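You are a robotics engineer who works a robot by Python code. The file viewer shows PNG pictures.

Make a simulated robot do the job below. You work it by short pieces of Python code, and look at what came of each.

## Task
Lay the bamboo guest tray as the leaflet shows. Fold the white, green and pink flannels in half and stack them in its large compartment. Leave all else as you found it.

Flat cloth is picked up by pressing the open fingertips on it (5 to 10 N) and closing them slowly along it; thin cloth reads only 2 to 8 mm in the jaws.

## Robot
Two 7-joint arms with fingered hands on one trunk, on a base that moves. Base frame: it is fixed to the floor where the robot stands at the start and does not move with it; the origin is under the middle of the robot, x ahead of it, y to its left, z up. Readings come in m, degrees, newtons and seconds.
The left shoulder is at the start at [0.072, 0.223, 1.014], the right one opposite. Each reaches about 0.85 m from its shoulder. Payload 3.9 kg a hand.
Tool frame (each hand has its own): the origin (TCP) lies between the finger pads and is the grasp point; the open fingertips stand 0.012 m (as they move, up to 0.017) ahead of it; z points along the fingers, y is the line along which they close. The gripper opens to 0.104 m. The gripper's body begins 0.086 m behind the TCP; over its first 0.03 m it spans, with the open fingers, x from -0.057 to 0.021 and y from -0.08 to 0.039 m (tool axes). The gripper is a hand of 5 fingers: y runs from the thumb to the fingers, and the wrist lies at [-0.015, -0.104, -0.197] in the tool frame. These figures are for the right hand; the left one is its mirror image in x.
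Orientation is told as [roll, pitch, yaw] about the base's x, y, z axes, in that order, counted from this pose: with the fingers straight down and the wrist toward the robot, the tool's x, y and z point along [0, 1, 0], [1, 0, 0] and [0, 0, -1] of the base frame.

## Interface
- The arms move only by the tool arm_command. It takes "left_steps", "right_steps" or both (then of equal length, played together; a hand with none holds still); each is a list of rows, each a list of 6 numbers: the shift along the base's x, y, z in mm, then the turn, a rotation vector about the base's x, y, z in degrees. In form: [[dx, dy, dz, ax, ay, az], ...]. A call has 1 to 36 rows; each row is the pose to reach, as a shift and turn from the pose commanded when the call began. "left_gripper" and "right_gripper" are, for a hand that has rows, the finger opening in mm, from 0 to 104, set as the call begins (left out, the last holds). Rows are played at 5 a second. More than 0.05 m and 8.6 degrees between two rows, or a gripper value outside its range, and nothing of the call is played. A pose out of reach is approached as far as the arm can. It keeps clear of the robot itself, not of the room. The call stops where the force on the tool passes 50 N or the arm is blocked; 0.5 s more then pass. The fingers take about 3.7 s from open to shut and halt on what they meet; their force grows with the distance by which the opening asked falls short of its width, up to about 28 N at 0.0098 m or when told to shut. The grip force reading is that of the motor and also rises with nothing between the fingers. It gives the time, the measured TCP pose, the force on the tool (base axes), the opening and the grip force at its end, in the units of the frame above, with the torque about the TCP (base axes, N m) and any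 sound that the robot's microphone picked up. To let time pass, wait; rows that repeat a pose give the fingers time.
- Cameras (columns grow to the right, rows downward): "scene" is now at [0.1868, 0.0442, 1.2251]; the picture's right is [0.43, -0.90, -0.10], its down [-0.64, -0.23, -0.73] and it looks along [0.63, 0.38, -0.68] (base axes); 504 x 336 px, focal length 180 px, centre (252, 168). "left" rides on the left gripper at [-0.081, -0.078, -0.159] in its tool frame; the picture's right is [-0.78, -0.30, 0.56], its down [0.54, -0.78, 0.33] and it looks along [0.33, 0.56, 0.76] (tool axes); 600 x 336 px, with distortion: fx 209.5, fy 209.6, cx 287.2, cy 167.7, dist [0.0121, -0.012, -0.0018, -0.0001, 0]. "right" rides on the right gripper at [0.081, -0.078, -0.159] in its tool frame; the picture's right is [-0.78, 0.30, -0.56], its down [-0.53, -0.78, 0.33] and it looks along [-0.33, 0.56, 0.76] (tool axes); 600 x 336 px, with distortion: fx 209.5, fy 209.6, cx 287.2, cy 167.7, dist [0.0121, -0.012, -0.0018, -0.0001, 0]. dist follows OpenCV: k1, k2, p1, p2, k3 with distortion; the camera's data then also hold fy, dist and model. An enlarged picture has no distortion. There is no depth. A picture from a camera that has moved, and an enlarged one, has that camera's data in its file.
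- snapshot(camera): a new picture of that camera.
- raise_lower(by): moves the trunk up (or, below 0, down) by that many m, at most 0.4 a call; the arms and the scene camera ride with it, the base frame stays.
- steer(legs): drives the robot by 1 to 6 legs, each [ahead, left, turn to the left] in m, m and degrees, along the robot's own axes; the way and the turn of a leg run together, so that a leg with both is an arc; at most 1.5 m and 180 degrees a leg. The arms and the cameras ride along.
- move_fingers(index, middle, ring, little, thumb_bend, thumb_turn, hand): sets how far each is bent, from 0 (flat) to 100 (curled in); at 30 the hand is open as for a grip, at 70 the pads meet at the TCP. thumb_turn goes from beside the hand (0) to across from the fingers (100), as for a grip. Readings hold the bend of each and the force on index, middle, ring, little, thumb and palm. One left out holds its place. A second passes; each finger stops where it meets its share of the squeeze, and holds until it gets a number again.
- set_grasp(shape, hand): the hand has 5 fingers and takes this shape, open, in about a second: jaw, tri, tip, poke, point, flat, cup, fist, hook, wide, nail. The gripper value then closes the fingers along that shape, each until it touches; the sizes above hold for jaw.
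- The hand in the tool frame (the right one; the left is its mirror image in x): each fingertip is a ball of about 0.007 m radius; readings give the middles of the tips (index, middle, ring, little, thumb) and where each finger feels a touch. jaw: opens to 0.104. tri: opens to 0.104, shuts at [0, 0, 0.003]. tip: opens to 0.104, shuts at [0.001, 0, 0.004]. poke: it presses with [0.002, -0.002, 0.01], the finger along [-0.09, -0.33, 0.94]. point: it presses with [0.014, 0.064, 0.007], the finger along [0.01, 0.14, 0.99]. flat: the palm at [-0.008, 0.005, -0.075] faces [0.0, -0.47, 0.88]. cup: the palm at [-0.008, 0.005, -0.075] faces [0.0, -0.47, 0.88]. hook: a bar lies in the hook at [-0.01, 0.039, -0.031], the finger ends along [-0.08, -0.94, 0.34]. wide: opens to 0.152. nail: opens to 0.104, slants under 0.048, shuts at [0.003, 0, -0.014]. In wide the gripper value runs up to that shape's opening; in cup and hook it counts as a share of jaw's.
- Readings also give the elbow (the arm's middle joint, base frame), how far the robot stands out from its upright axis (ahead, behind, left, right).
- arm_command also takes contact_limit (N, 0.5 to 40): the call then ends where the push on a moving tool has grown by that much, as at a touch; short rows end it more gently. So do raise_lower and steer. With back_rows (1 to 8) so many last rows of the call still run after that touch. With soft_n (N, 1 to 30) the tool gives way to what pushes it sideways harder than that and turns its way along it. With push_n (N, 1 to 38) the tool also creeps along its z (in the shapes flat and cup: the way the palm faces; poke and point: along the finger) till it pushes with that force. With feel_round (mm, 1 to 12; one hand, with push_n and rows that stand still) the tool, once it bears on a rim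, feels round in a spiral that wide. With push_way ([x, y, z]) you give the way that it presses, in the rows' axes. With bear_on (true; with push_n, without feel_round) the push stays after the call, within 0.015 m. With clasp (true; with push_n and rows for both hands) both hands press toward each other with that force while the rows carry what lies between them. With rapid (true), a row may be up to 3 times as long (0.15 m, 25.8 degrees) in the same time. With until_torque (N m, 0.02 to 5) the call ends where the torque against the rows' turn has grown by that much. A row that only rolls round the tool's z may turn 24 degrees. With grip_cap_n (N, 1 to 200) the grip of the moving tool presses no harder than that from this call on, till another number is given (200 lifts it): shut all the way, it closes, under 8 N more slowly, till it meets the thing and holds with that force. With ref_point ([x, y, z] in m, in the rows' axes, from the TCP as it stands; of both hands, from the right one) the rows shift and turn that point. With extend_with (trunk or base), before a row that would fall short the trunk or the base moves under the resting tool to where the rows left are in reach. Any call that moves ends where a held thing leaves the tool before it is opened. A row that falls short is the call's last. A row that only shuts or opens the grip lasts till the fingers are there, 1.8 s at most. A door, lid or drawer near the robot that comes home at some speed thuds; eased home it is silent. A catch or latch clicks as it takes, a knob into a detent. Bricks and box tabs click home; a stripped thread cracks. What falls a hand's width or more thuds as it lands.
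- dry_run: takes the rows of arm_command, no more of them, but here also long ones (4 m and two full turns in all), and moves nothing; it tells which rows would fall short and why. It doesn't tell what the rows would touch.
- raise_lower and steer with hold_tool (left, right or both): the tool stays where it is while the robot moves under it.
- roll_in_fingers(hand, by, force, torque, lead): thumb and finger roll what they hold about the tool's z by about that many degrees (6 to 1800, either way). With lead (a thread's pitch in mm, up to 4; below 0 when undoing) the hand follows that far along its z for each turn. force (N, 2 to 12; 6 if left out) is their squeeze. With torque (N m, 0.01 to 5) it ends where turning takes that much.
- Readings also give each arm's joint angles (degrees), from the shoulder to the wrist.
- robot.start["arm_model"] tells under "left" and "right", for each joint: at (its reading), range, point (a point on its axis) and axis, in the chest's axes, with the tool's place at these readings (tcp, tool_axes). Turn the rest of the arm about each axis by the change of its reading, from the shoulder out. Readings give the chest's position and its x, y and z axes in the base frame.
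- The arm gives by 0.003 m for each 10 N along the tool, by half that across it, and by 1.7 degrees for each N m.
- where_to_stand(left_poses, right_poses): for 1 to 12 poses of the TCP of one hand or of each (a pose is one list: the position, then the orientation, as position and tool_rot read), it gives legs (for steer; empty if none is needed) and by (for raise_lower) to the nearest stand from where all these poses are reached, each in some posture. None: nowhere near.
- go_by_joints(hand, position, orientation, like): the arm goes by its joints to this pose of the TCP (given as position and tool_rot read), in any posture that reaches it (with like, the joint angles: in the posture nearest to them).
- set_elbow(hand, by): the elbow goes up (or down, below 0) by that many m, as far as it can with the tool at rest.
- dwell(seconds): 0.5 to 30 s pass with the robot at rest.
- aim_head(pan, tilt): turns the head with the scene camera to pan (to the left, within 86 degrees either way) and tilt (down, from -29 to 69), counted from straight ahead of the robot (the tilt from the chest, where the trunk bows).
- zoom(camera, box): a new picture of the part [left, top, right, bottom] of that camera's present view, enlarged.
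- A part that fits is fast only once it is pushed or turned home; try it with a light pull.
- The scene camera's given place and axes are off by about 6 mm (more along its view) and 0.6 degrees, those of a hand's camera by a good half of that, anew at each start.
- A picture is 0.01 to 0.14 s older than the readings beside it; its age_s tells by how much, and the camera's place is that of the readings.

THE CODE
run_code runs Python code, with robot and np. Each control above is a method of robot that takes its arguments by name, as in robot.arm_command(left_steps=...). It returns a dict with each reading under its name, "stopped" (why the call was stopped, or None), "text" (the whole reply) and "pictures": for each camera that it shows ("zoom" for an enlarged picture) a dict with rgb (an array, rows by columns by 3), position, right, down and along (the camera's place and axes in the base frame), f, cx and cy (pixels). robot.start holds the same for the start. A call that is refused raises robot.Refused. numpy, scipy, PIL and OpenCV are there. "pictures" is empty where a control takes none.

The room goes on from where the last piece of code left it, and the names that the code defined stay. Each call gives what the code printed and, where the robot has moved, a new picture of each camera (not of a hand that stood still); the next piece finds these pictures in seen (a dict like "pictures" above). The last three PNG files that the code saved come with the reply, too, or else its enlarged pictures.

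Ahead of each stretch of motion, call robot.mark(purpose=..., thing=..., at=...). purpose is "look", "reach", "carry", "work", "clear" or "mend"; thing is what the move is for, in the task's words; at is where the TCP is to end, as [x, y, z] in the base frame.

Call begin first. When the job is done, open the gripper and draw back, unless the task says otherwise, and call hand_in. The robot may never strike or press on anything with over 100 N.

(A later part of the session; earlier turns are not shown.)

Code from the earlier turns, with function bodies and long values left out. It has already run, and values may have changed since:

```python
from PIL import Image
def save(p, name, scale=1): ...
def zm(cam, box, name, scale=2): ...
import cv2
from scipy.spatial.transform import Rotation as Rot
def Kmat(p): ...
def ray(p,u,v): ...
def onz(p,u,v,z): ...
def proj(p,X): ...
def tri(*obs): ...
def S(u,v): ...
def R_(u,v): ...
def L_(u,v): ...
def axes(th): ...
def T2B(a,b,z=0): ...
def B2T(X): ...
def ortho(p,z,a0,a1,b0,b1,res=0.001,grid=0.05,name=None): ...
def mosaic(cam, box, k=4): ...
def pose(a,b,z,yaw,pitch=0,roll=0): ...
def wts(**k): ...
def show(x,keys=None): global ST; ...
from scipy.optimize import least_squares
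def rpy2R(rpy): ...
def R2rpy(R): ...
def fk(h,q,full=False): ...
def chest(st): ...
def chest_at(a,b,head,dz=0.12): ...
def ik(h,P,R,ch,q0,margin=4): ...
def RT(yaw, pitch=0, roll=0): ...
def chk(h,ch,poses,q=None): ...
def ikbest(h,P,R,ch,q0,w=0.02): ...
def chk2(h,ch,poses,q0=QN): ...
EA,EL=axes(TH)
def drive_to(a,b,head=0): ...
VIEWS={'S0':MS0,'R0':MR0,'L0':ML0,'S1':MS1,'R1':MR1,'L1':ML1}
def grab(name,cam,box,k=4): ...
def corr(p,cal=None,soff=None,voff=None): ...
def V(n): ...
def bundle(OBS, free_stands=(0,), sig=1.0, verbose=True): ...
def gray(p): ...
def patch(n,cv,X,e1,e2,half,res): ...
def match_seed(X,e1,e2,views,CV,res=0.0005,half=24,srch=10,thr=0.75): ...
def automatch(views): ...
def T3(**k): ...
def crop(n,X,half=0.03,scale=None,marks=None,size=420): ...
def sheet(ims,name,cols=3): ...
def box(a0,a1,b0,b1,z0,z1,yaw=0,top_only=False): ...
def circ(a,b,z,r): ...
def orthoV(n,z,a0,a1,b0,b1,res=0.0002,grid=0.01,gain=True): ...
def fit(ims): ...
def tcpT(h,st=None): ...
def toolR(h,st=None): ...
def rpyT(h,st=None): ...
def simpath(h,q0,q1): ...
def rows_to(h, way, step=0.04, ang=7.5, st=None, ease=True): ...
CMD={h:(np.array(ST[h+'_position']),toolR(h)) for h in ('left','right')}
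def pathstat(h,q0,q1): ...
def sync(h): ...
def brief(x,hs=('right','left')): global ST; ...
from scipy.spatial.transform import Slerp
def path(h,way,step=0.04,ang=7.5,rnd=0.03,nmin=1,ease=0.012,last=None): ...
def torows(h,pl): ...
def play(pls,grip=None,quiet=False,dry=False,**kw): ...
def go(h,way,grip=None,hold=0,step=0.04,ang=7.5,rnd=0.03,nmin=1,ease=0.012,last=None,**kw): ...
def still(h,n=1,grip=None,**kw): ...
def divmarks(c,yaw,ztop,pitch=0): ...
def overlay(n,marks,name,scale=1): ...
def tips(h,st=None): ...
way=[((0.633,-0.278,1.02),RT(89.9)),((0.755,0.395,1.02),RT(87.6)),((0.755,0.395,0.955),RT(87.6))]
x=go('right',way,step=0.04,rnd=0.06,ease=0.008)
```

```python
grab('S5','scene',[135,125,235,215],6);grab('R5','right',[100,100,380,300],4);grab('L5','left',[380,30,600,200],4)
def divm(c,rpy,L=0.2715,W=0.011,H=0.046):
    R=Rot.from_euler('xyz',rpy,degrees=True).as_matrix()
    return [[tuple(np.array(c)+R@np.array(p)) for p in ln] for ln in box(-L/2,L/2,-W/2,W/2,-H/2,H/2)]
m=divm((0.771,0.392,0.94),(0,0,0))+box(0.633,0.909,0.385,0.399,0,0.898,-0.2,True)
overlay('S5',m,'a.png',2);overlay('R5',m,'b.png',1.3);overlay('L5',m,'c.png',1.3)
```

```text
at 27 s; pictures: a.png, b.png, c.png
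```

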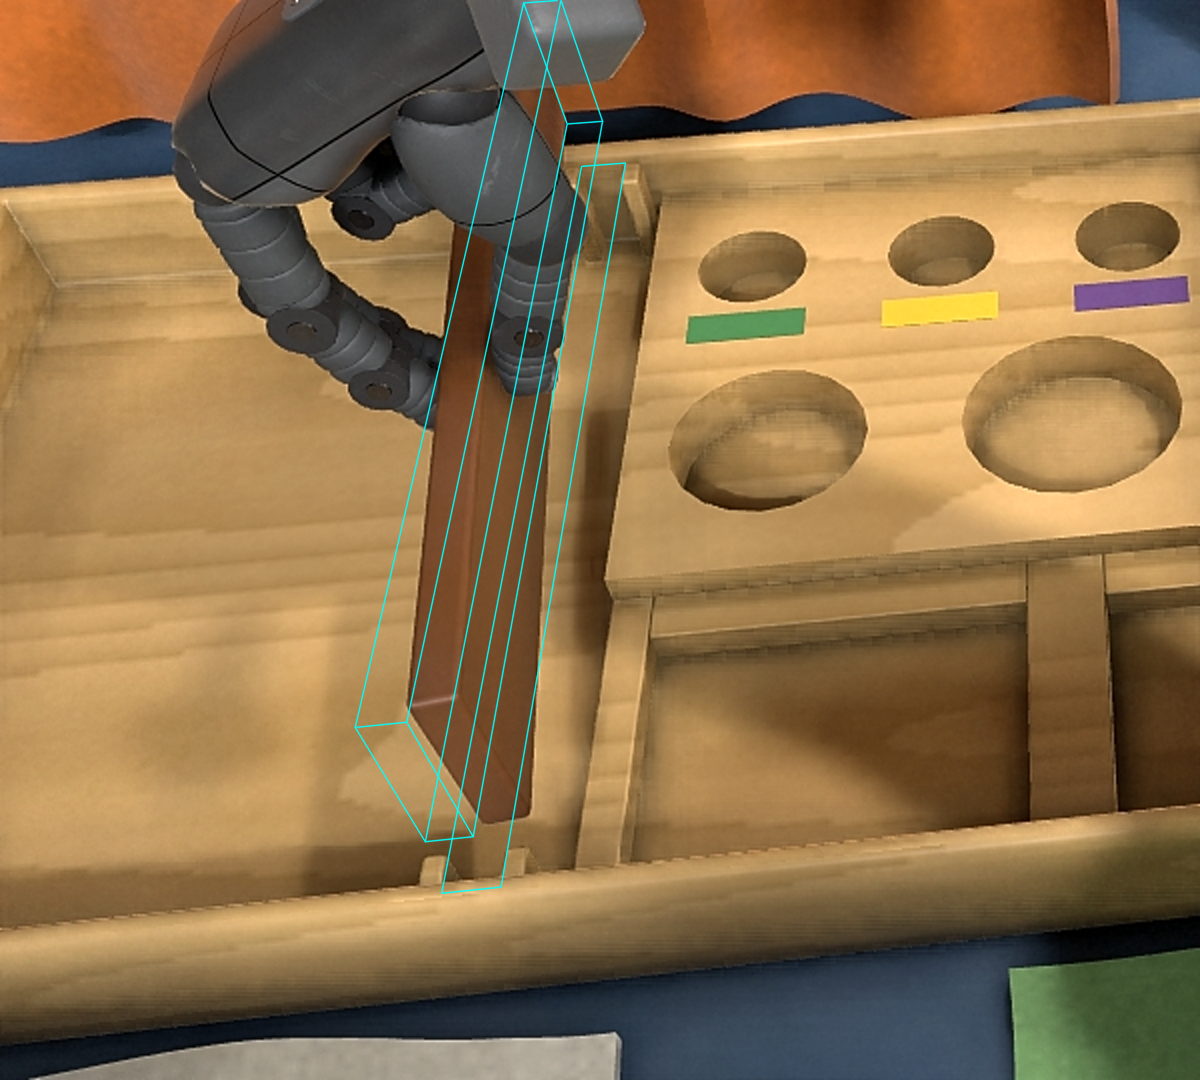

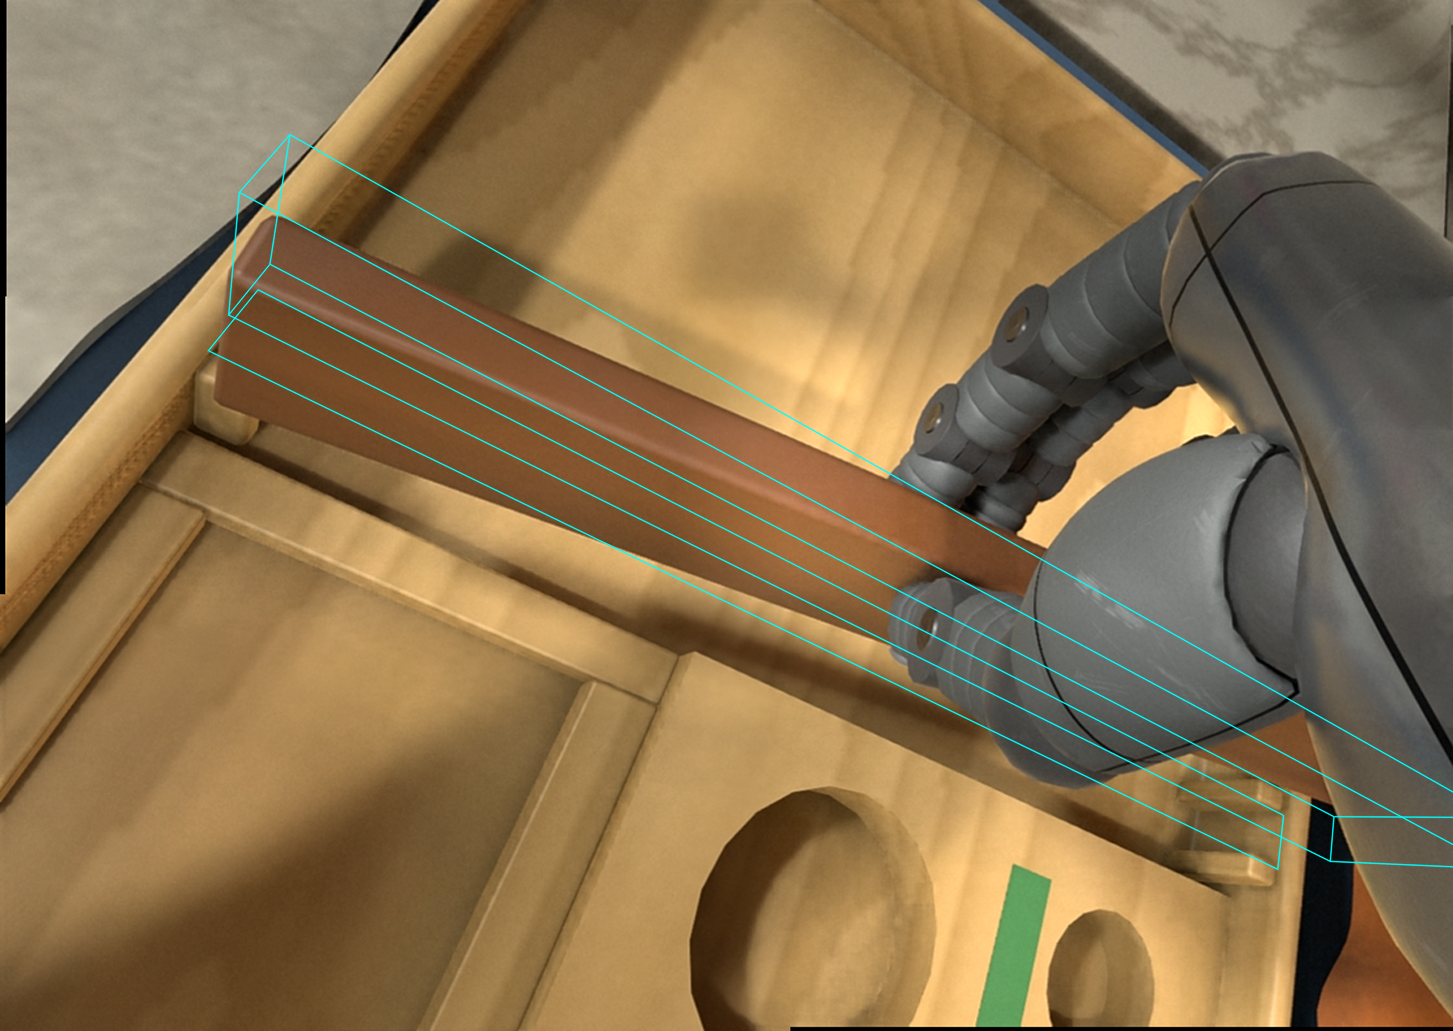

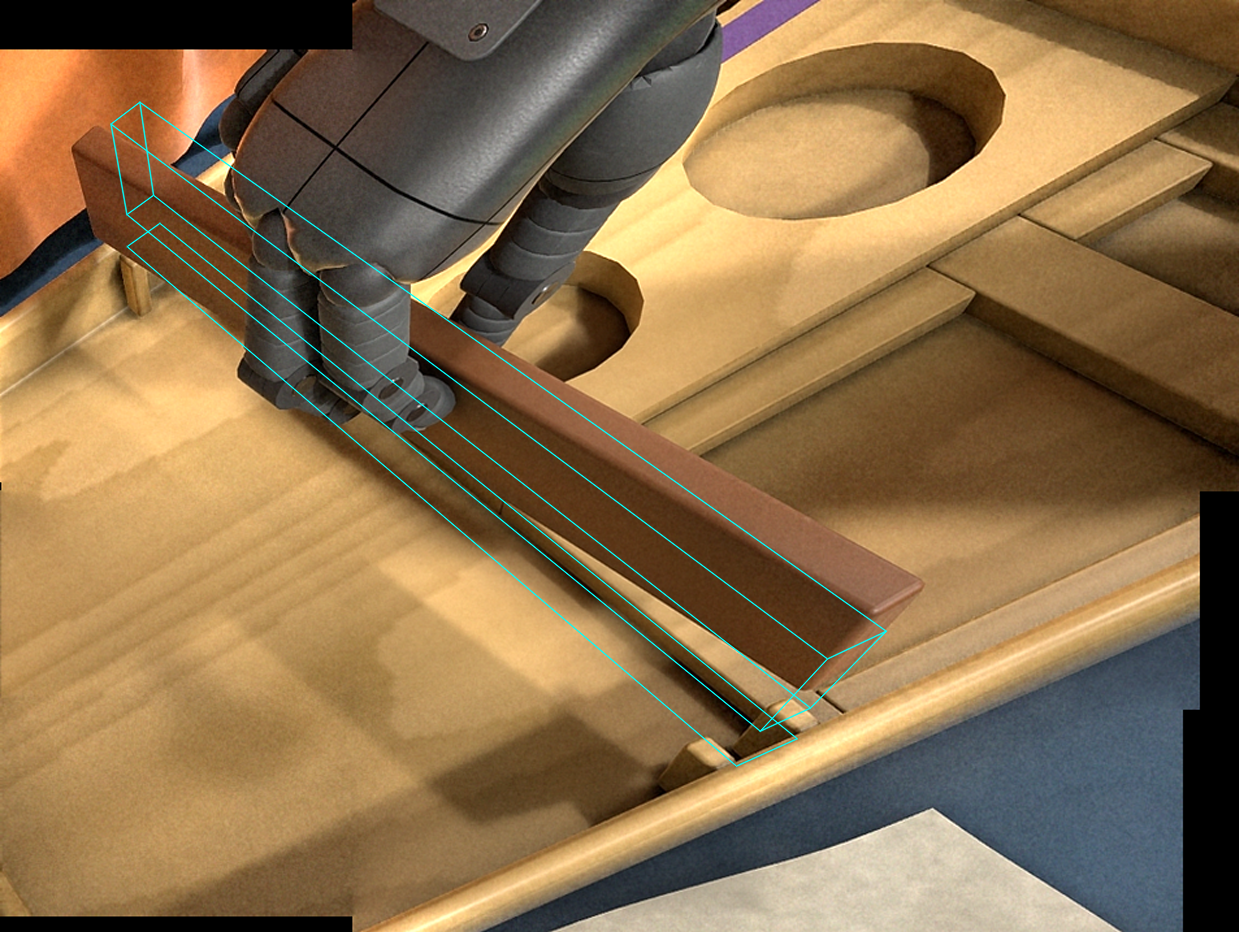

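```python
from scipy.spatial import ConvexHull
def rbox_pts(L,W,H,r=0.0012):
    # points on a box with rounded edges (for its silhouette)
    d=np.array([[x,y,z] for x in (-1,0,1) for y in (-1,0,1) for z in (-1,0,1) if (x,y,z)!=(0,0,0)],float);d/=np.linalg.norm(d,axis=1)[:,None]
    C=np.array([[sx*(L/2-r),sy*(W/2-r),sz*(H/2-r)] for sx in(-1,1) for sy in(-1,1) for sz in(-1,1)])
    return (C[:,None,:]+r*d[None]).reshape(-1,3)
def cyl_pts(r,z0,z1,n=48):
    t=np.linspace(0,2*np.pi,n,endpoint=False);return np.array([[r*np.cos(a),r*np.sin(a),z] for z in (z0,z1) for a in t])
MT=np.stack([EA,EL,[0,0,1]],1)
def place(P,x): return (P@Rot.from_euler('xyz',x[3:6],degrees=True).as_matrix().T+x[:3])@MT.T
def fit_sil(parts,x0,views,free=(0,1,2,3,4,5),rngs=(6,4,2.5,2),prior=None,name=None,mingrad=4,keep=None):
    """parts: function(x)->list of convex point sets in the object's frame (or a list). fits the outline to picture edges"""
    x=np.array(x0,float);CV={n:V(n) for n in views};free=list(free)
    getp=parts if callable(parts) else (lambda x_:parts)
    IM={n:cv2.GaussianBlur(VIEWS[n]['rgb'].astype(np.float32),(0,0),1.0) for n in views}
    for n in views: IM[n]=IM[n]*(110/max(IM[n].mean(),25))
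    for rng in rngs:
        obs=[]
        for n in views:
            UV=[proj(CV[n],place(P,x)) for P in getp(x)];HU=[ConvexHull(u) for u in UV]
            for k,(uv,hu) in enumerate(zip(UV,HU)):
                hv=hu.vertices
                for i,j in zip(hv,np.roll(hv,-1)):
                    a,b=uv[i],uv[j];L=np.linalg.norm(b-a)
                    if L<1.5: continue
                    nr=np.array([(b-a)[1],-(b-a)[0]])/L
                    for t in (np.arange(max(1,int(L/5)))+0.5)/max(1,int(L/5)):
                        c=a+(b-a)*t
                        if any(m!=k and (h2.equations[:,:2]@c+h2.equations[:,2]).max()<3 for m,h2 in enumerate(HU)): continue
                        if keep is not None and not keep(n,k,getp(x)[k][i]*(1-t)+getp(x)[k][j]*t): continue
                        ss=np.arange(-rng-1,rng+1.01,0.5);q=(c+ss[:,None]*nr-0.5).astype(np.float32)
                        if q.min()<1 or q[:,0].max()>IM[n].shape[1]-2 or q[:,1].max()>IM[n].shape[0]-2: continue
                        pr=cv2.remap(IM[n],q[None,:,0].copy(),q[None,:,1].copy(),cv2.INTER_LINEAR)[0]
                        g=np.linalg.norm(pr[2:]-pr[:-2],axis=1);m=g.argmax()
                        if g[m]<mingrad or m==0 or m==len(g)-1: continue
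                        d=0.5*(g[m-1]-g[m+1])/(g[m-1]-2*g[m]+g[m+1]-1e-9)
                        obs.append((n,k,i,j,t,c+(ss[m+1]+0.5*d)*nr,nr))
        grp={}
        for o in obs: grp.setdefault((o[0],o[1]),[]).append(o)
        grp={g:[np.array([o[m] for o in os_]) for m in range(2,7)] for g,os_ in grp.items()}
        sc=np.array([.001]*3+[1.]*3+[.001]*(len(x)-6))
        def f(y):
            xx=x.copy();xx[free]=y*sc[free];Ps=getp(xx);res=[]
            for (n,k),(i,j,t,c,nr) in grp.items():
                uv=proj(CV[n],place(Ps[k],xx));res.append(((uv[i]*(1-t[:,None])+uv[j]*t[:,None]-c)*nr).sum(1))
            if prior is not None: res.append(((xx-np.array(x0))/np.array(prior))[free])
            return np.concatenate(res)
        sol=least_squares(f,x[free]/sc[free],loss='cauchy',f_scale=max(0.5,rng/4));x[free]=sol.x*sc[free]
    r_=f(sol.x);print('fit',x[:3].round(4),x[3:6].round(2),x[6:].round(4),'n',len(r_),'inl',int((abs(r_)<1).sum()),'med %.2f'%np.median(abs(r_)))
    if name:
        ims=[]
        for n in views:
            UV=[proj(CV[n],place(P,x)) for P in getp(x)];al=np.vstack(UV);c=(al.min(0)+al.max(0))/2;hp=(al.max(0)-al.min(0)).max()*0.7;size=520;s_=size/(2*hp)
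            M=np.array([[s_,0,size/2-c[0]*s_+0.5*(s_-1)],[0,s_,size/2-c[1]*s_+0.5*(s_-1)]])
            im=cv2.warpAffine(VIEWS[n]['rgb'],M,(size,size),flags=cv2.INTER_CUBIC);im=np.clip(im.astype(float)*(110/max(im[im.sum(2)>0].mean(),30)),0,255).astype(np.uint8)
            for uv in UV:
                q=(uv[ConvexHull(uv).vertices]-c)*s_+size/2-0.5;cv2.polylines(im,[np.round(q*16).astype(np.int32)],True,(0,255,255),1,cv2.LINE_AA,4)
            cv2.putText(im,n,(4,14),0,0.5,(255,255,0),1);ims.append(im)
        sheet(ims,name,min(3,len(ims)))
    return x
def fit_pts(obs,x0):
    def f(y):
        x=np.r_[y[:3]/1000,y[3:]];return np.concatenate([proj(V(n),place(np.array([P]),x))[0]-np.array(uv)/s_ for n,P,uv,s_ in obs])
    sol=least_squares(f,np.r_[np.array(x0[:3])*1000,x0[3:]]);return np.r_[sol.x[:3]/1000,sol.x[3:]],np.abs(sol.fun).max()
l_,w_,h_=0.1355,0.005,0.0225
xd,e=fit_pts([('S5',(-l_,w_,h_),(407,706),2),('S5',(-l_,-w_,h_),(456,696),2),('S5',(-l_,w_,-h_),(482,825),2),('S5',(-l_,-w_,-h_),(532,818),2),
('L5',(-l_,w_,h_),(873,614),1.3),('L5',(-l_,-w_,h_),(925,582),1.3),('L5',(l_,w_,h_),(72,145),1.3),('L5',(l_,-w_,h_),(99,123),1.3),('L5',(l_,w_,-h_),(92,236),1.3),
('R5',(-l_,w_,h_),(273,215),1.3),('R5',(-l_,-w_,h_),(226,272),1.3),('R5',(-l_,-w_,-h_),(215,401),1.3)],[0.771,0.392,0.94,0,0,5]);print(xd,e)
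DIV=lambda x:[rbox_pts(x[6],x[7],x[8])]
xd0=fit_sil(DIV,[0.6488,-0.278,0.8835,0,0,-0.1,0.2715,0.011,0.046],['S2','S0','R0','R1','R3','R4','L1'],free=range(9))
xd=fit_sil(DIV,np.r_[xd,xd0[6:]],['S5','R5','L5'],name='a.png')
```

```text
[ 0.7751  0.3923  0.9408 -2.6555  0.0374  5.4041] 6.1237704787694724
fit [ 0.6484 -0.2773  0.8835] [-0.07  0.05 -0.15] [0.2712 0.0117 0.0493] n 1299 inl 1265 med 0.14
fit [0.775  0.3932 0.9408] [-2.17 -0.53  5.78] [0.2712 0.0117 0.0493] n 625 inl 509 med 0.31
at 27 s; pictures: a.png
```

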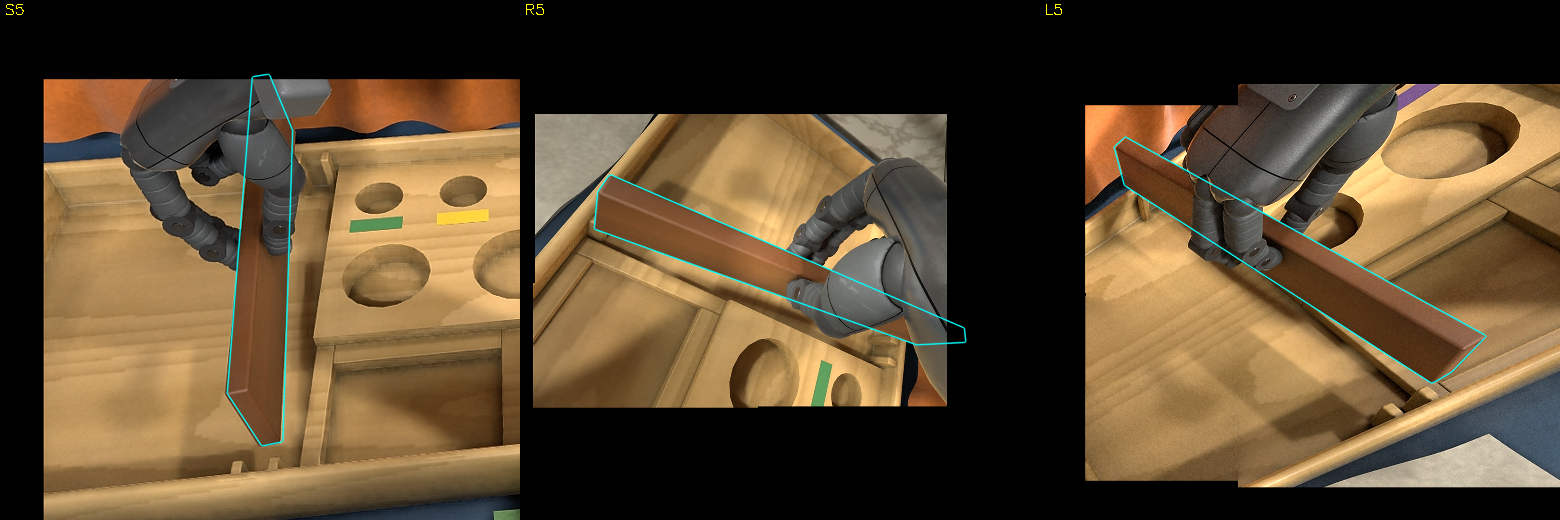

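```python
def aligned(h,xo,xt):
    """tool pose (table pos, R) that takes the held thing from pose xo to pose xt"""
    D=Rot.from_euler('xyz',xt[3:6],degrees=True).as_matrix()@Rot.from_euler('xyz',xo[3:6],degrees=True).as_matrix().T
    p,R=CMD[h];pT=B2T(p)
    return np.array(xt[:3])+D@(pT-np.array(xo[:3])), MT@D@MT.T@R
def rel(h,xo):
    Ro=MT@Rot.from_euler('xyz',xo[3:6],degrees=True).as_matrix();R=toolR(h)
    return R.T@(T2B(*xo[:3])-np.array(ST[h+'_position'])),R.T@Ro
def pred(h,r_):
    R=toolR(h);return np.r_[B2T(np.array(ST[h+'_position'])+R@r_[0]),Rot.from_matrix(MT.T@R@r_[1]).as_euler('xyz',degrees=True)]
rl=rel('right',xd)
tp=aligned('right',xd,[0.7705,0.392,0.931,0,0,-0.2]);print(tp[0],R2rpy(MT.T@tp[1]))
x=go('right',[tp],step=0.015,ang=3,ease=0.008);print(x['right_fingertips'])
grab('S6','scene',[135,125,235,215],6);grab('R6','right',[100,100,380,300],4);grab('L6','left',[380,30,600,200],4)
print(pred('right',rl))
xd=fit_sil(DIV,np.r_[pred('right',rl),xd0[6:]],['S6','R6','L6'],name='a.png',rngs=(10,6,4,2.5,2))
sheet(fit([orthoV(n,0.898,0.88,0.925,0.365,0.42,0.000125) for n in ('S6','R6','L6')]+[orthoV(n,0.898,0.615,0.66,0.365,0.42,0.000125) for n in ('S6','R6','L6')]),'b.png')
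```

```text
[0.751  0.3954 0.9455] [ 0.8319 -2.0719 81.6106]
t 28.8 stopped: None
  ! right joints allow a turn about the tool's z of: [110.0, -30.0]
  right T [0.7509 0.3951 0.9459] rpy [ 0.8 -2.2 81.7] F [ 0.3  0.2 -0.6] M [-0.04  0.05  0.01] gap 0.0047 grip 27.9 [14.8, 11.8, 0.0, 0.0, 26.1, 0.0] q [ 92  -3 -88  56 105 -55 -27]
[[0.0041, 0.0079, 0.0027], [-0.0087, 0.0044, 0.0025], [-0.0249, -0.005, -0.0655], [-0.037, -0.0053, -0.0715], [0.0015, -0.0139, 0.0032]]
[ 0.7704  0.392   0.9313  0.207  -0.1629 -0.1171]
fit [0.7703 0.3913 0.9324] [ 0.87 -0.03 -0.36] [0.2712 0.0117 0.0493] n 211 inl 103 med 1.03
at 29 s; pictures: scene, right, a.png, b.png
```

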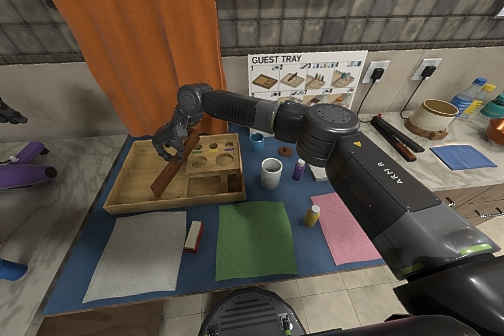

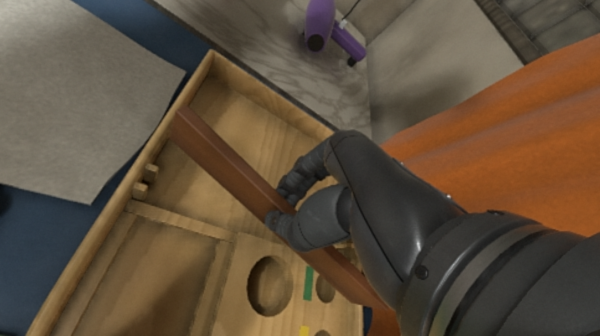

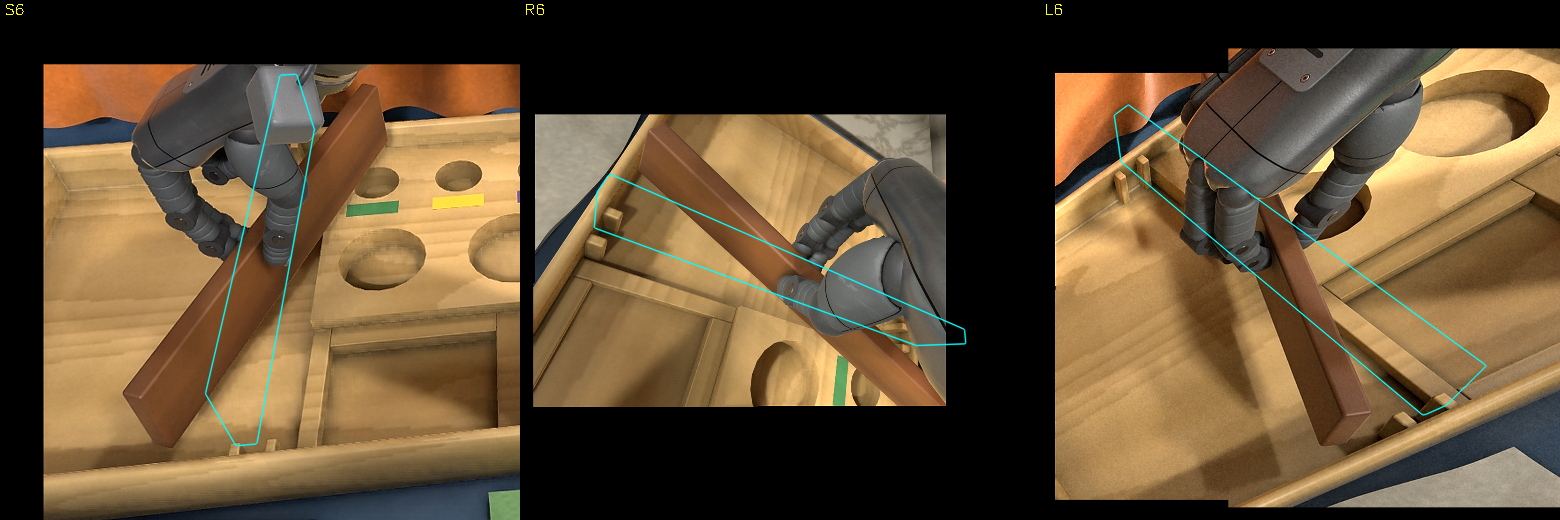

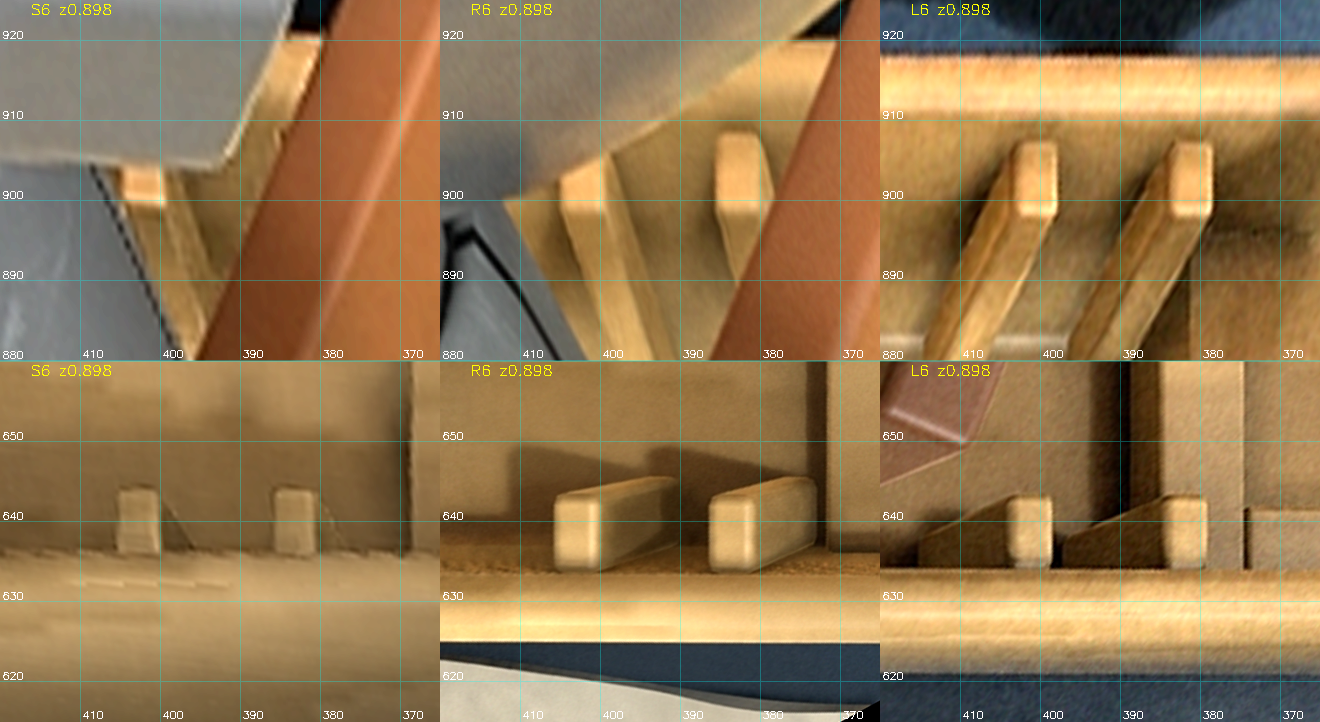

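```python
robot.mark(purpose='mend',thing='divider of the guest tray',at=T2B(0.751,0.395,0.95).tolist())
p,R=CMD['right'];x=go('right',[(B2T(p)+[0,0,0.005],R)],hold=3,grip_cap_n=10);print(x['right_fingertips'],x['right_bend'])
```

```text
t 30.2 stopped: None
  ! right joints allow a turn about the tool's z of: [110.0, -30.0]
  right T [0.7508 0.3954 0.9503] rpy [ 0.9 -2.2 81.7] F [ 0.4  0.1 -0.9] M [-0.01  0.07  0.02] gap 0.0062 grip 10.6 [3.2, 6.7, 0.1, 0.0, 9.9, 0.1] q [ 92  -3 -88  56 105 -55 -27]
[[0.0091, 0.0079, 0.0042], [-0.008, 0.0073, 0.0035], [-0.0249, -0.005, -0.0655], [-0.037, -0.0053, -0.0715], [-0.0017, -0.0147, 0.0029]] [69.0, 70.0, 100.0, 100.0, 65.0, 100.0]
at 30 s; pictures: scene, right
```

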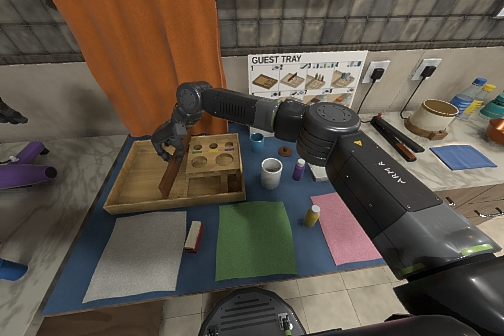

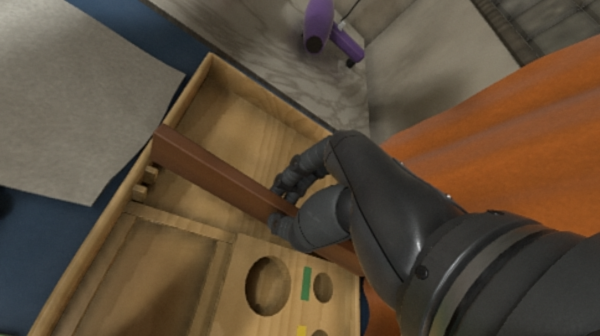

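```python
def look3(tag):
    grab('S'+tag,'scene',[135,125,235,215],6);grab('R'+tag,'right',[100,80,380,300],4);grab('L'+tag,'left',[380,30,600,200],4);return ['S'+tag,'R'+tag,'L'+tag]
vs=look3('7')
x0=np.r_[pred('right',rl),xd0[6:]]
for yw in (-6,-8,-10):
    xx=x0.copy();xx[5]=yw;xx[1]-=0.002
    xd=fit_sil(DIV,xx,vs,name='a.png',rngs=(20,14,10,6,4,2.5,2))
```

```text
fit [0.7678 0.3898 0.9353] [ 1.52 -0.23 -9.28] [0.2712 0.0117 0.0493] n 682 inl 616 med 0.29
fit [0.7678 0.3898 0.9353] [ 1.52 -0.23 -9.28] [0.2712 0.0117 0.0493] n 684 inl 618 med 0.29
fit [0.7678 0.3898 0.9353] [ 1.52 -0.23 -9.28] [0.2712 0.0117 0.0493] n 685 inl 619 med 0.30
at 30 s; pictures: a.png
```

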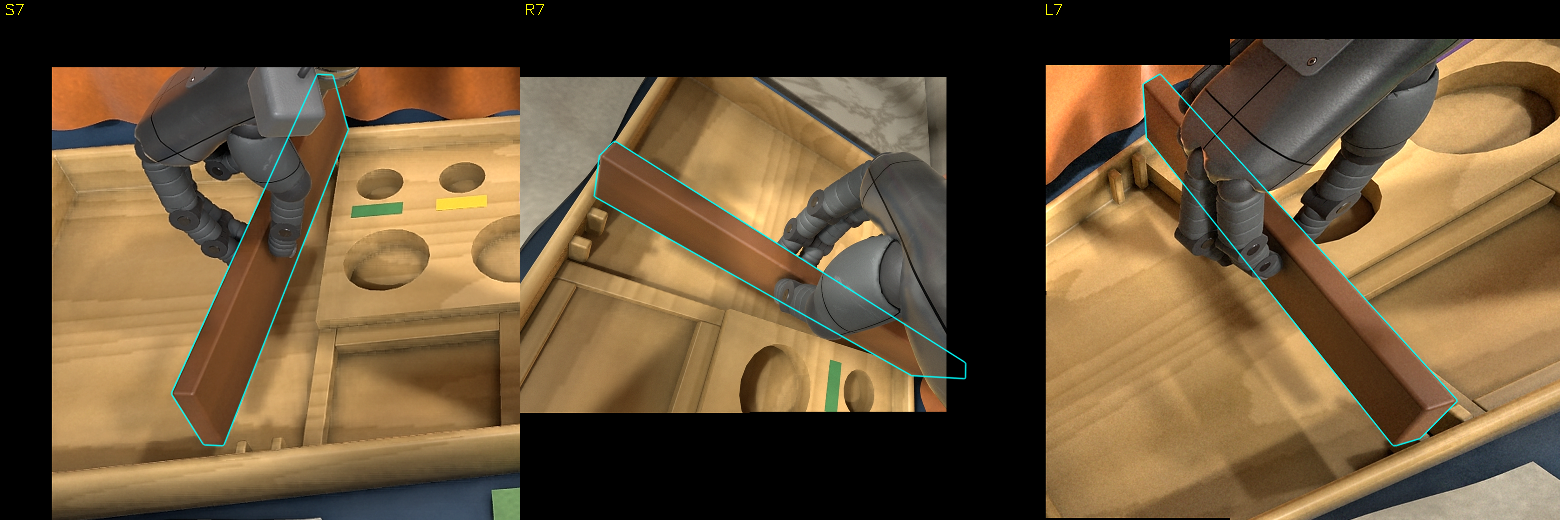

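```python
robot.mark(purpose='carry',thing='divider of the guest tray',at=T2B(0.754,0.395,0.906).tolist())
rl=rel('right',xd)
tp=aligned('right',xd,[0.7708,0.3922,0.930,0,0,-0.2]);print(tp[0],R2rpy(MT.T@tp[1]))
x=go('right',[tp],step=0.012,ang=2.2,ease=0.005);print(x['right_fingertips'])
vs=look3('8');print(pred('right',rl))
xd=fit_sil(DIV,np.r_[pred('right',rl),xd0[6:]],vs,name='a.png',rngs=(14,10,6,4,2.5,2))
```

```text
[0.7534 0.3955 0.9452] [ 1.0868 -0.5587 90.6843]
t 31.8 stopped: None
  ! right joints allow a turn about the tool's z of: [110.0, -10.0]
  right T [0.7537 0.3956 0.9457] rpy [ 0.9 -0.7 90.8] F [ 0.5  0.2 -0.6] M [-0.06  0.11  0.04] gap 0.0059 grip 9.7 [3.8, 4.7, 0.1, 0.1, 8.6, 0.0] q [ 91  -8 -84  46 109 -63 -43]
[[0.0087, 0.0096, 0.0039], [-0.0091, 0.007, 0.003], [-0.0249, -0.005, -0.0655], [-0.037, -0.0053, -0.0715], [0.001, -0.0151, 0.0027]]
[ 0.7713  0.3923  0.9308  0.0172 -0.257  -0.1763]
fit [0.7685 0.3937 0.928 ] [-0.54  2.07  0.04] [0.2712 0.0117 0.0493] n 252 inl 137 med 0.88
at 32 s; pictures: scene, right, a.png
```

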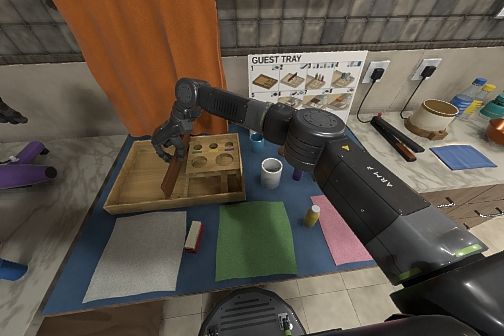

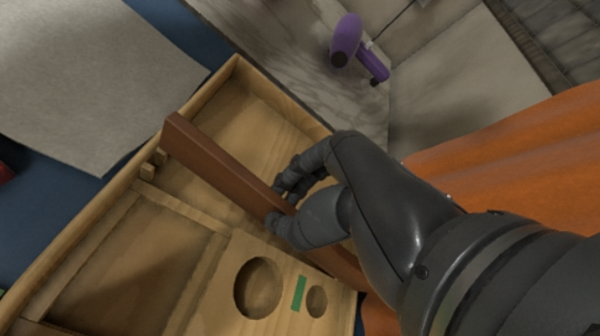

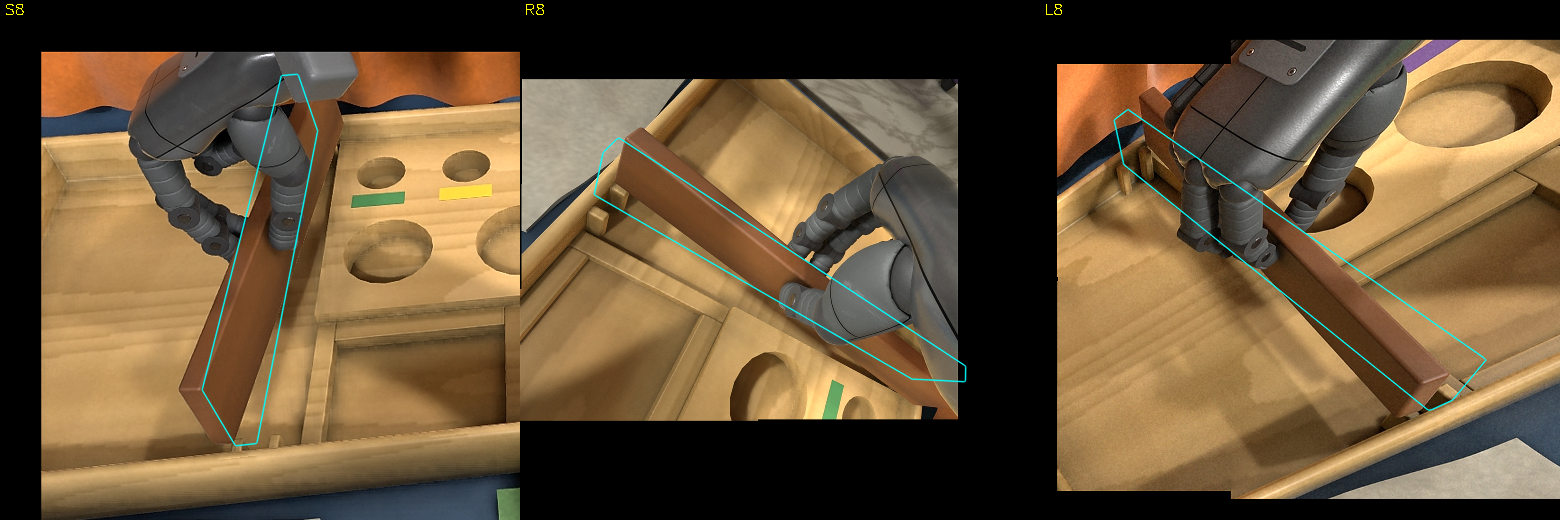

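```python
xx=np.r_[pred('right',rl),xd0[6:]];xx[5]=-7;xx[1]-=0.002
xd=fit_sil(DIV,xx,vs,name='a.png',rngs=(20,14,10,6,4,2.5,2))
x=robot.dwell(seconds=0.5);brief(x,('right',));print(x['right_fingertips'])
vs=look3('9')
xd=fit_sil(DIV,xd,vs,name='b.png',rngs=(20,14,10,6,4,2.5,2))
```

```text
fit [0.7706 0.3902 0.9301] [-0.42  0.92 -6.83] [0.2712 0.0117 0.0493] n 700 inl 570 med 0.38
t 32.3 stopped: None
  right T [0.7535 0.3959 0.9452] rpy [ 0.9 -0.7 90.8] F [ 0.4 -0.1 -0.7] M [-0.02  0.09  0.04] gap 0.0059 grip 9.7 [3.8, 4.7, 0.0, 0.1, 8.5, 0.1] q [ 91  -8 -84  46 109 -63 -42]
[[0.0087, 0.0096, 0.0039], [-0.0091, 0.007, 0.003], [-0.0249, -0.005, -0.0655], [-0.037, -0.0053, -0.0715], [0.001, -0.0151, 0.0027]]
fit [0.7702 0.3905 0.9294] [-0.51  0.9  -6.83] [0.2712 0.0117 0.0493] n 707 inl 582 med 0.45
at 32 s; pictures: scene, a.png, b.png
```

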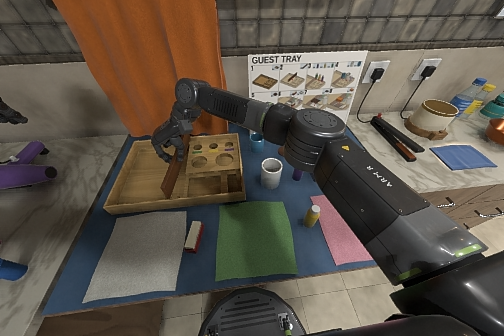

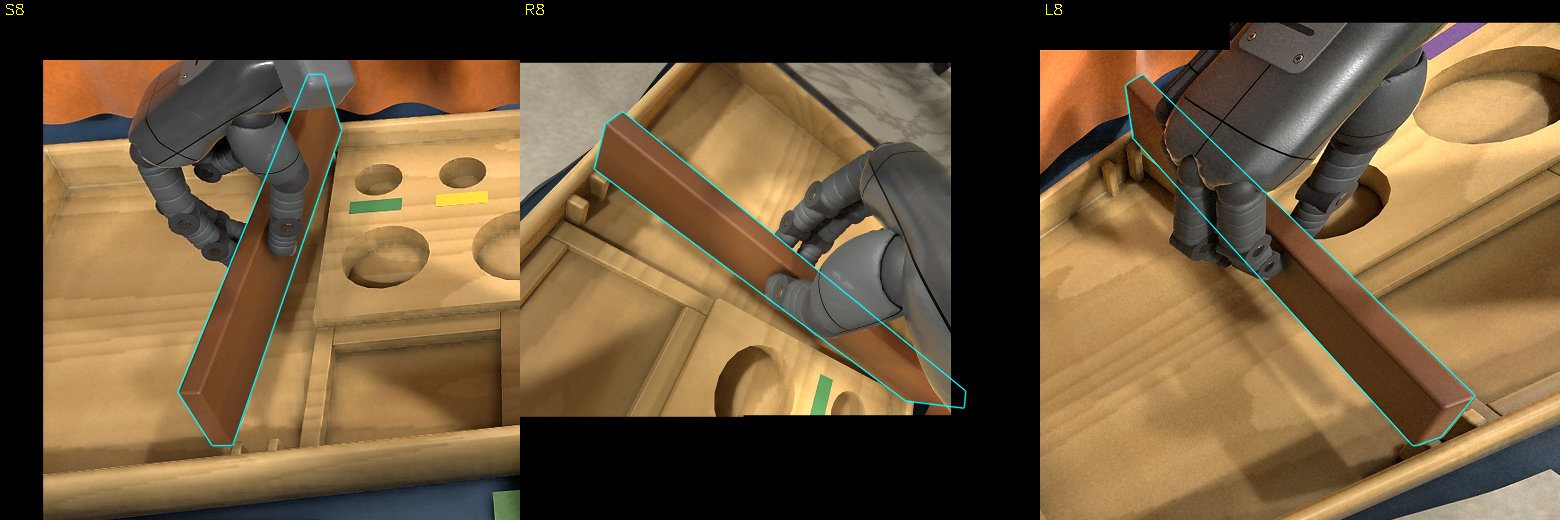

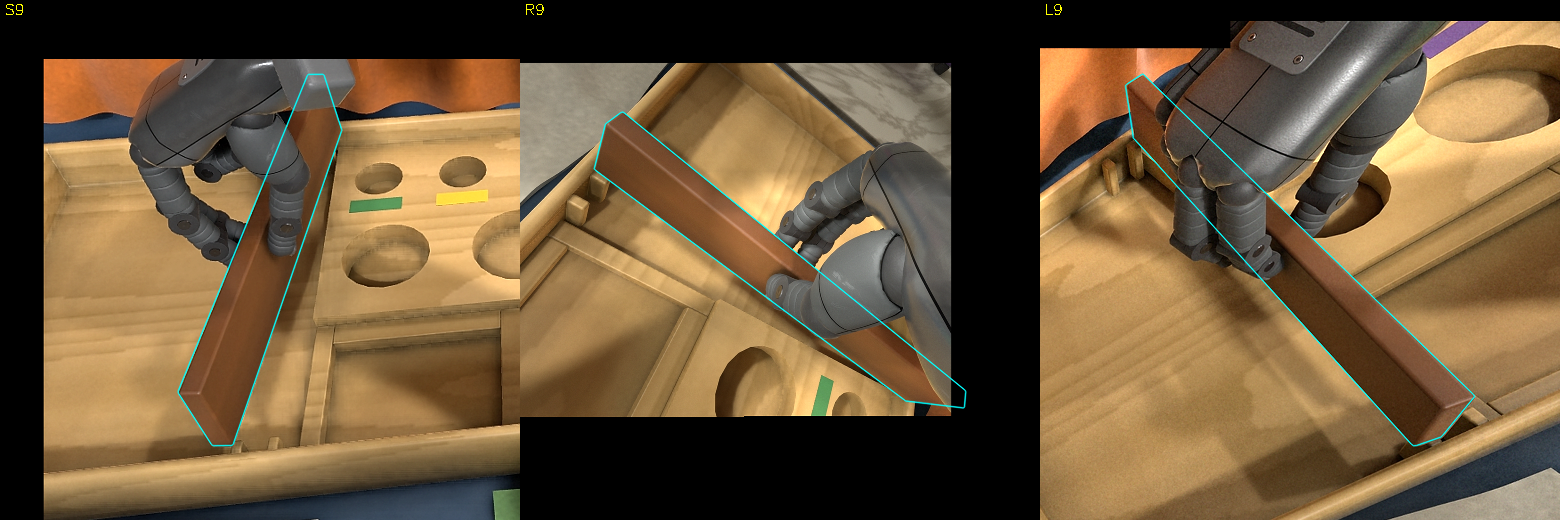

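```python
rl=rel('right',xd)
tp=aligned('right',xd,[0.7708,0.3922,0.930,0,0,-0.2]);print(tp[0],R2rpy(MT.T@tp[1]))
x=go('right',[tp],step=0.006,ang=1.1,ease=0.002);print(x['right_fingertips'])
vs=look3('10');print(pred('right',rl))
def findyaw(x0,vs,yaws,name):
    best=None
    import io,contextlib
    for yw in yaws:
        xx=np.array(x0);xx[5]+=yw
        s_=io.StringIO()
        with contextlib.redirect_stdout(s_): xf=fit_sil(DIV,xx,vs,rngs=(20,12,6,3))
        inl=int(s_.getvalue().split('inl')[1].split()[0])
        if best is None or inl>best[0]: best=(inl,xf)
        if inl>480: break
    return fit_sil(DIV,best[1],vs,name=name,rngs=(2.5,2))
xd=findyaw(np.r_[pred('right',rl),xd0[6:]],vs,(0,3,-3,6,-6),'a.png')
```

```text
[0.7532 0.395  0.9456] [ 0.1248 -0.9434 97.3182]
t 34.4 stopped: None
  ! right joints allow a turn about the tool's z of: [120.0, -10.0]
  right T [0.7533 0.3952 0.9454] rpy [ 0.2 -0.9 97.2] F [ 0.1 -0.2 -0.8] M [0.01 0.04 0.  ] gap 0.0074 grip 10.4 [3.9, 5.2, 0.0, 0.1, 9.2, 0.1] q [ 90 -10 -82  41 111 -68 -52]
[[0.0087, 0.0096, 0.0039], [-0.0091, 0.007, 0.003], [-0.0249, -0.005, -0.0655], [-0.037, -0.0053, -0.0715], [-0.0002, -0.0149, 0.0035]]
[ 0.7707  0.3918  0.9298 -0.216   0.2362 -0.4322]
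fit [0.7708 0.3922 0.9299] [-1.32  0.93  1.03] [0.2712 0.0117 0.0493] n 720 inl 632 med 0.29
at 34 s; pictures: scene, right, a.png
```

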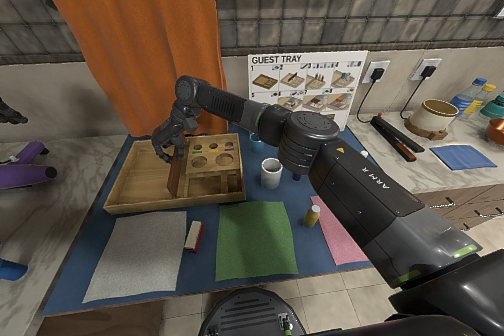

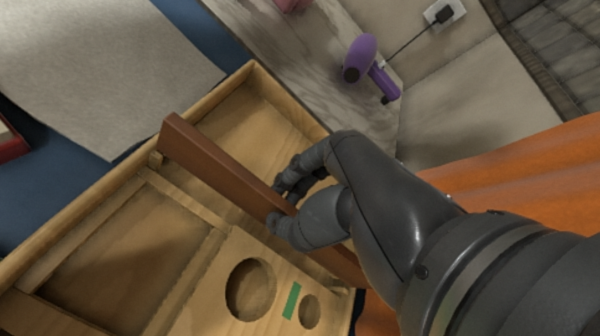

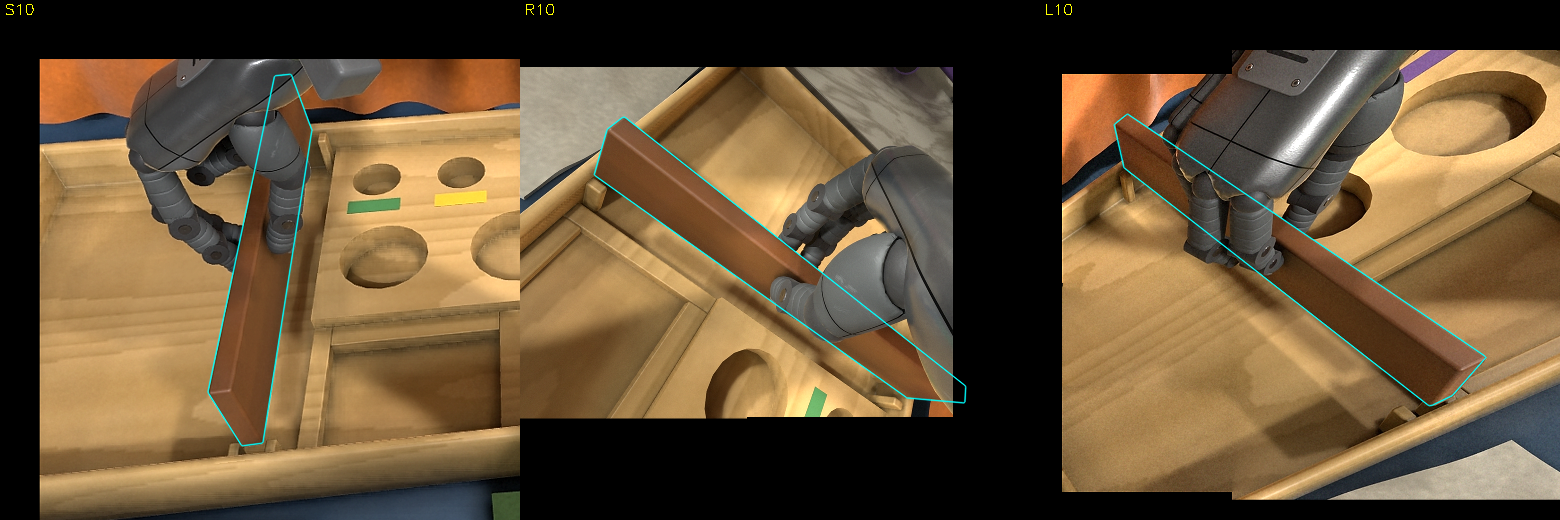

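```python
rl=rel('right',xd)
tp=aligned('right',xd,[0.7708,0.3922,0.925,0,0,-0.2]);print(tp[0],R2rpy(MT.T@tp[1]))
x=go('right',[tp],step=0.002,ang=0.5,ease=0.001);print(x['right_fingertips'])
vs=look3('11');print(pred('right',rl))
xd=findyaw(np.r_[pred('right',rl),xd0[6:]],vs,(0,3,-3,6,-6),'a.png')
def ends(xd): return [B2T(place(np.array([[s_*0.1356,0,-0.0247]]),xd)[0]).round(4) for s_ in (-1,1)]
print(ends(xd))
sheet([crop('S11',(0.638,0.392,0.90),0.025),crop('R11',(0.638,0.392,0.90),0.025),crop('L11',(0.638,0.392,0.90),0.025),crop('S11',(0.903,0.392,0.90),0.025),crop('R11',(0.903,0.392,0.90),0.025),crop('L11',(0.903,0.392,0.90),0.025)],'b.png')
```

```text
[0.7531 0.3951 0.9405] [-0.9426 -2.1554 96.1078]
t 35.7 stopped: None
  ! right joints allow a turn about the tool's z of: [120.0, -10.0]
  right T [0.7532 0.395  0.9406] rpy [-0.9 -1.9 96.2] F [ 0.2  0.5 -0.9] M [-0.06  0.05  0.02] gap 0.0074 grip 10.2 [3.9, 5.2, 0.0, 0.0, 9.1, 0.0] q [ 89  -8 -83  45 110 -65 -50]
[[0.0087, 0.0096, 0.0039], [-0.0091, 0.007, 0.003], [-0.0249, -0.005, -0.0655], [-0.037, -0.0053, -0.0715], [-0.0002, -0.0149, 0.0035]]
[ 0.7709  0.392   0.9253 -0.2092 -0.058   0.0102]
fit [0.771  0.392  0.9255] [-0.21 -0.    0.04] [0.2712 0.0117 0.0493] n 719 inl 641 med 0.32
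[array([0.6354, 0.3918, 0.9008]), array([0.9066, 0.392 , 0.9008])]
at 36 s; pictures: scene, right, a.png, b.png
```

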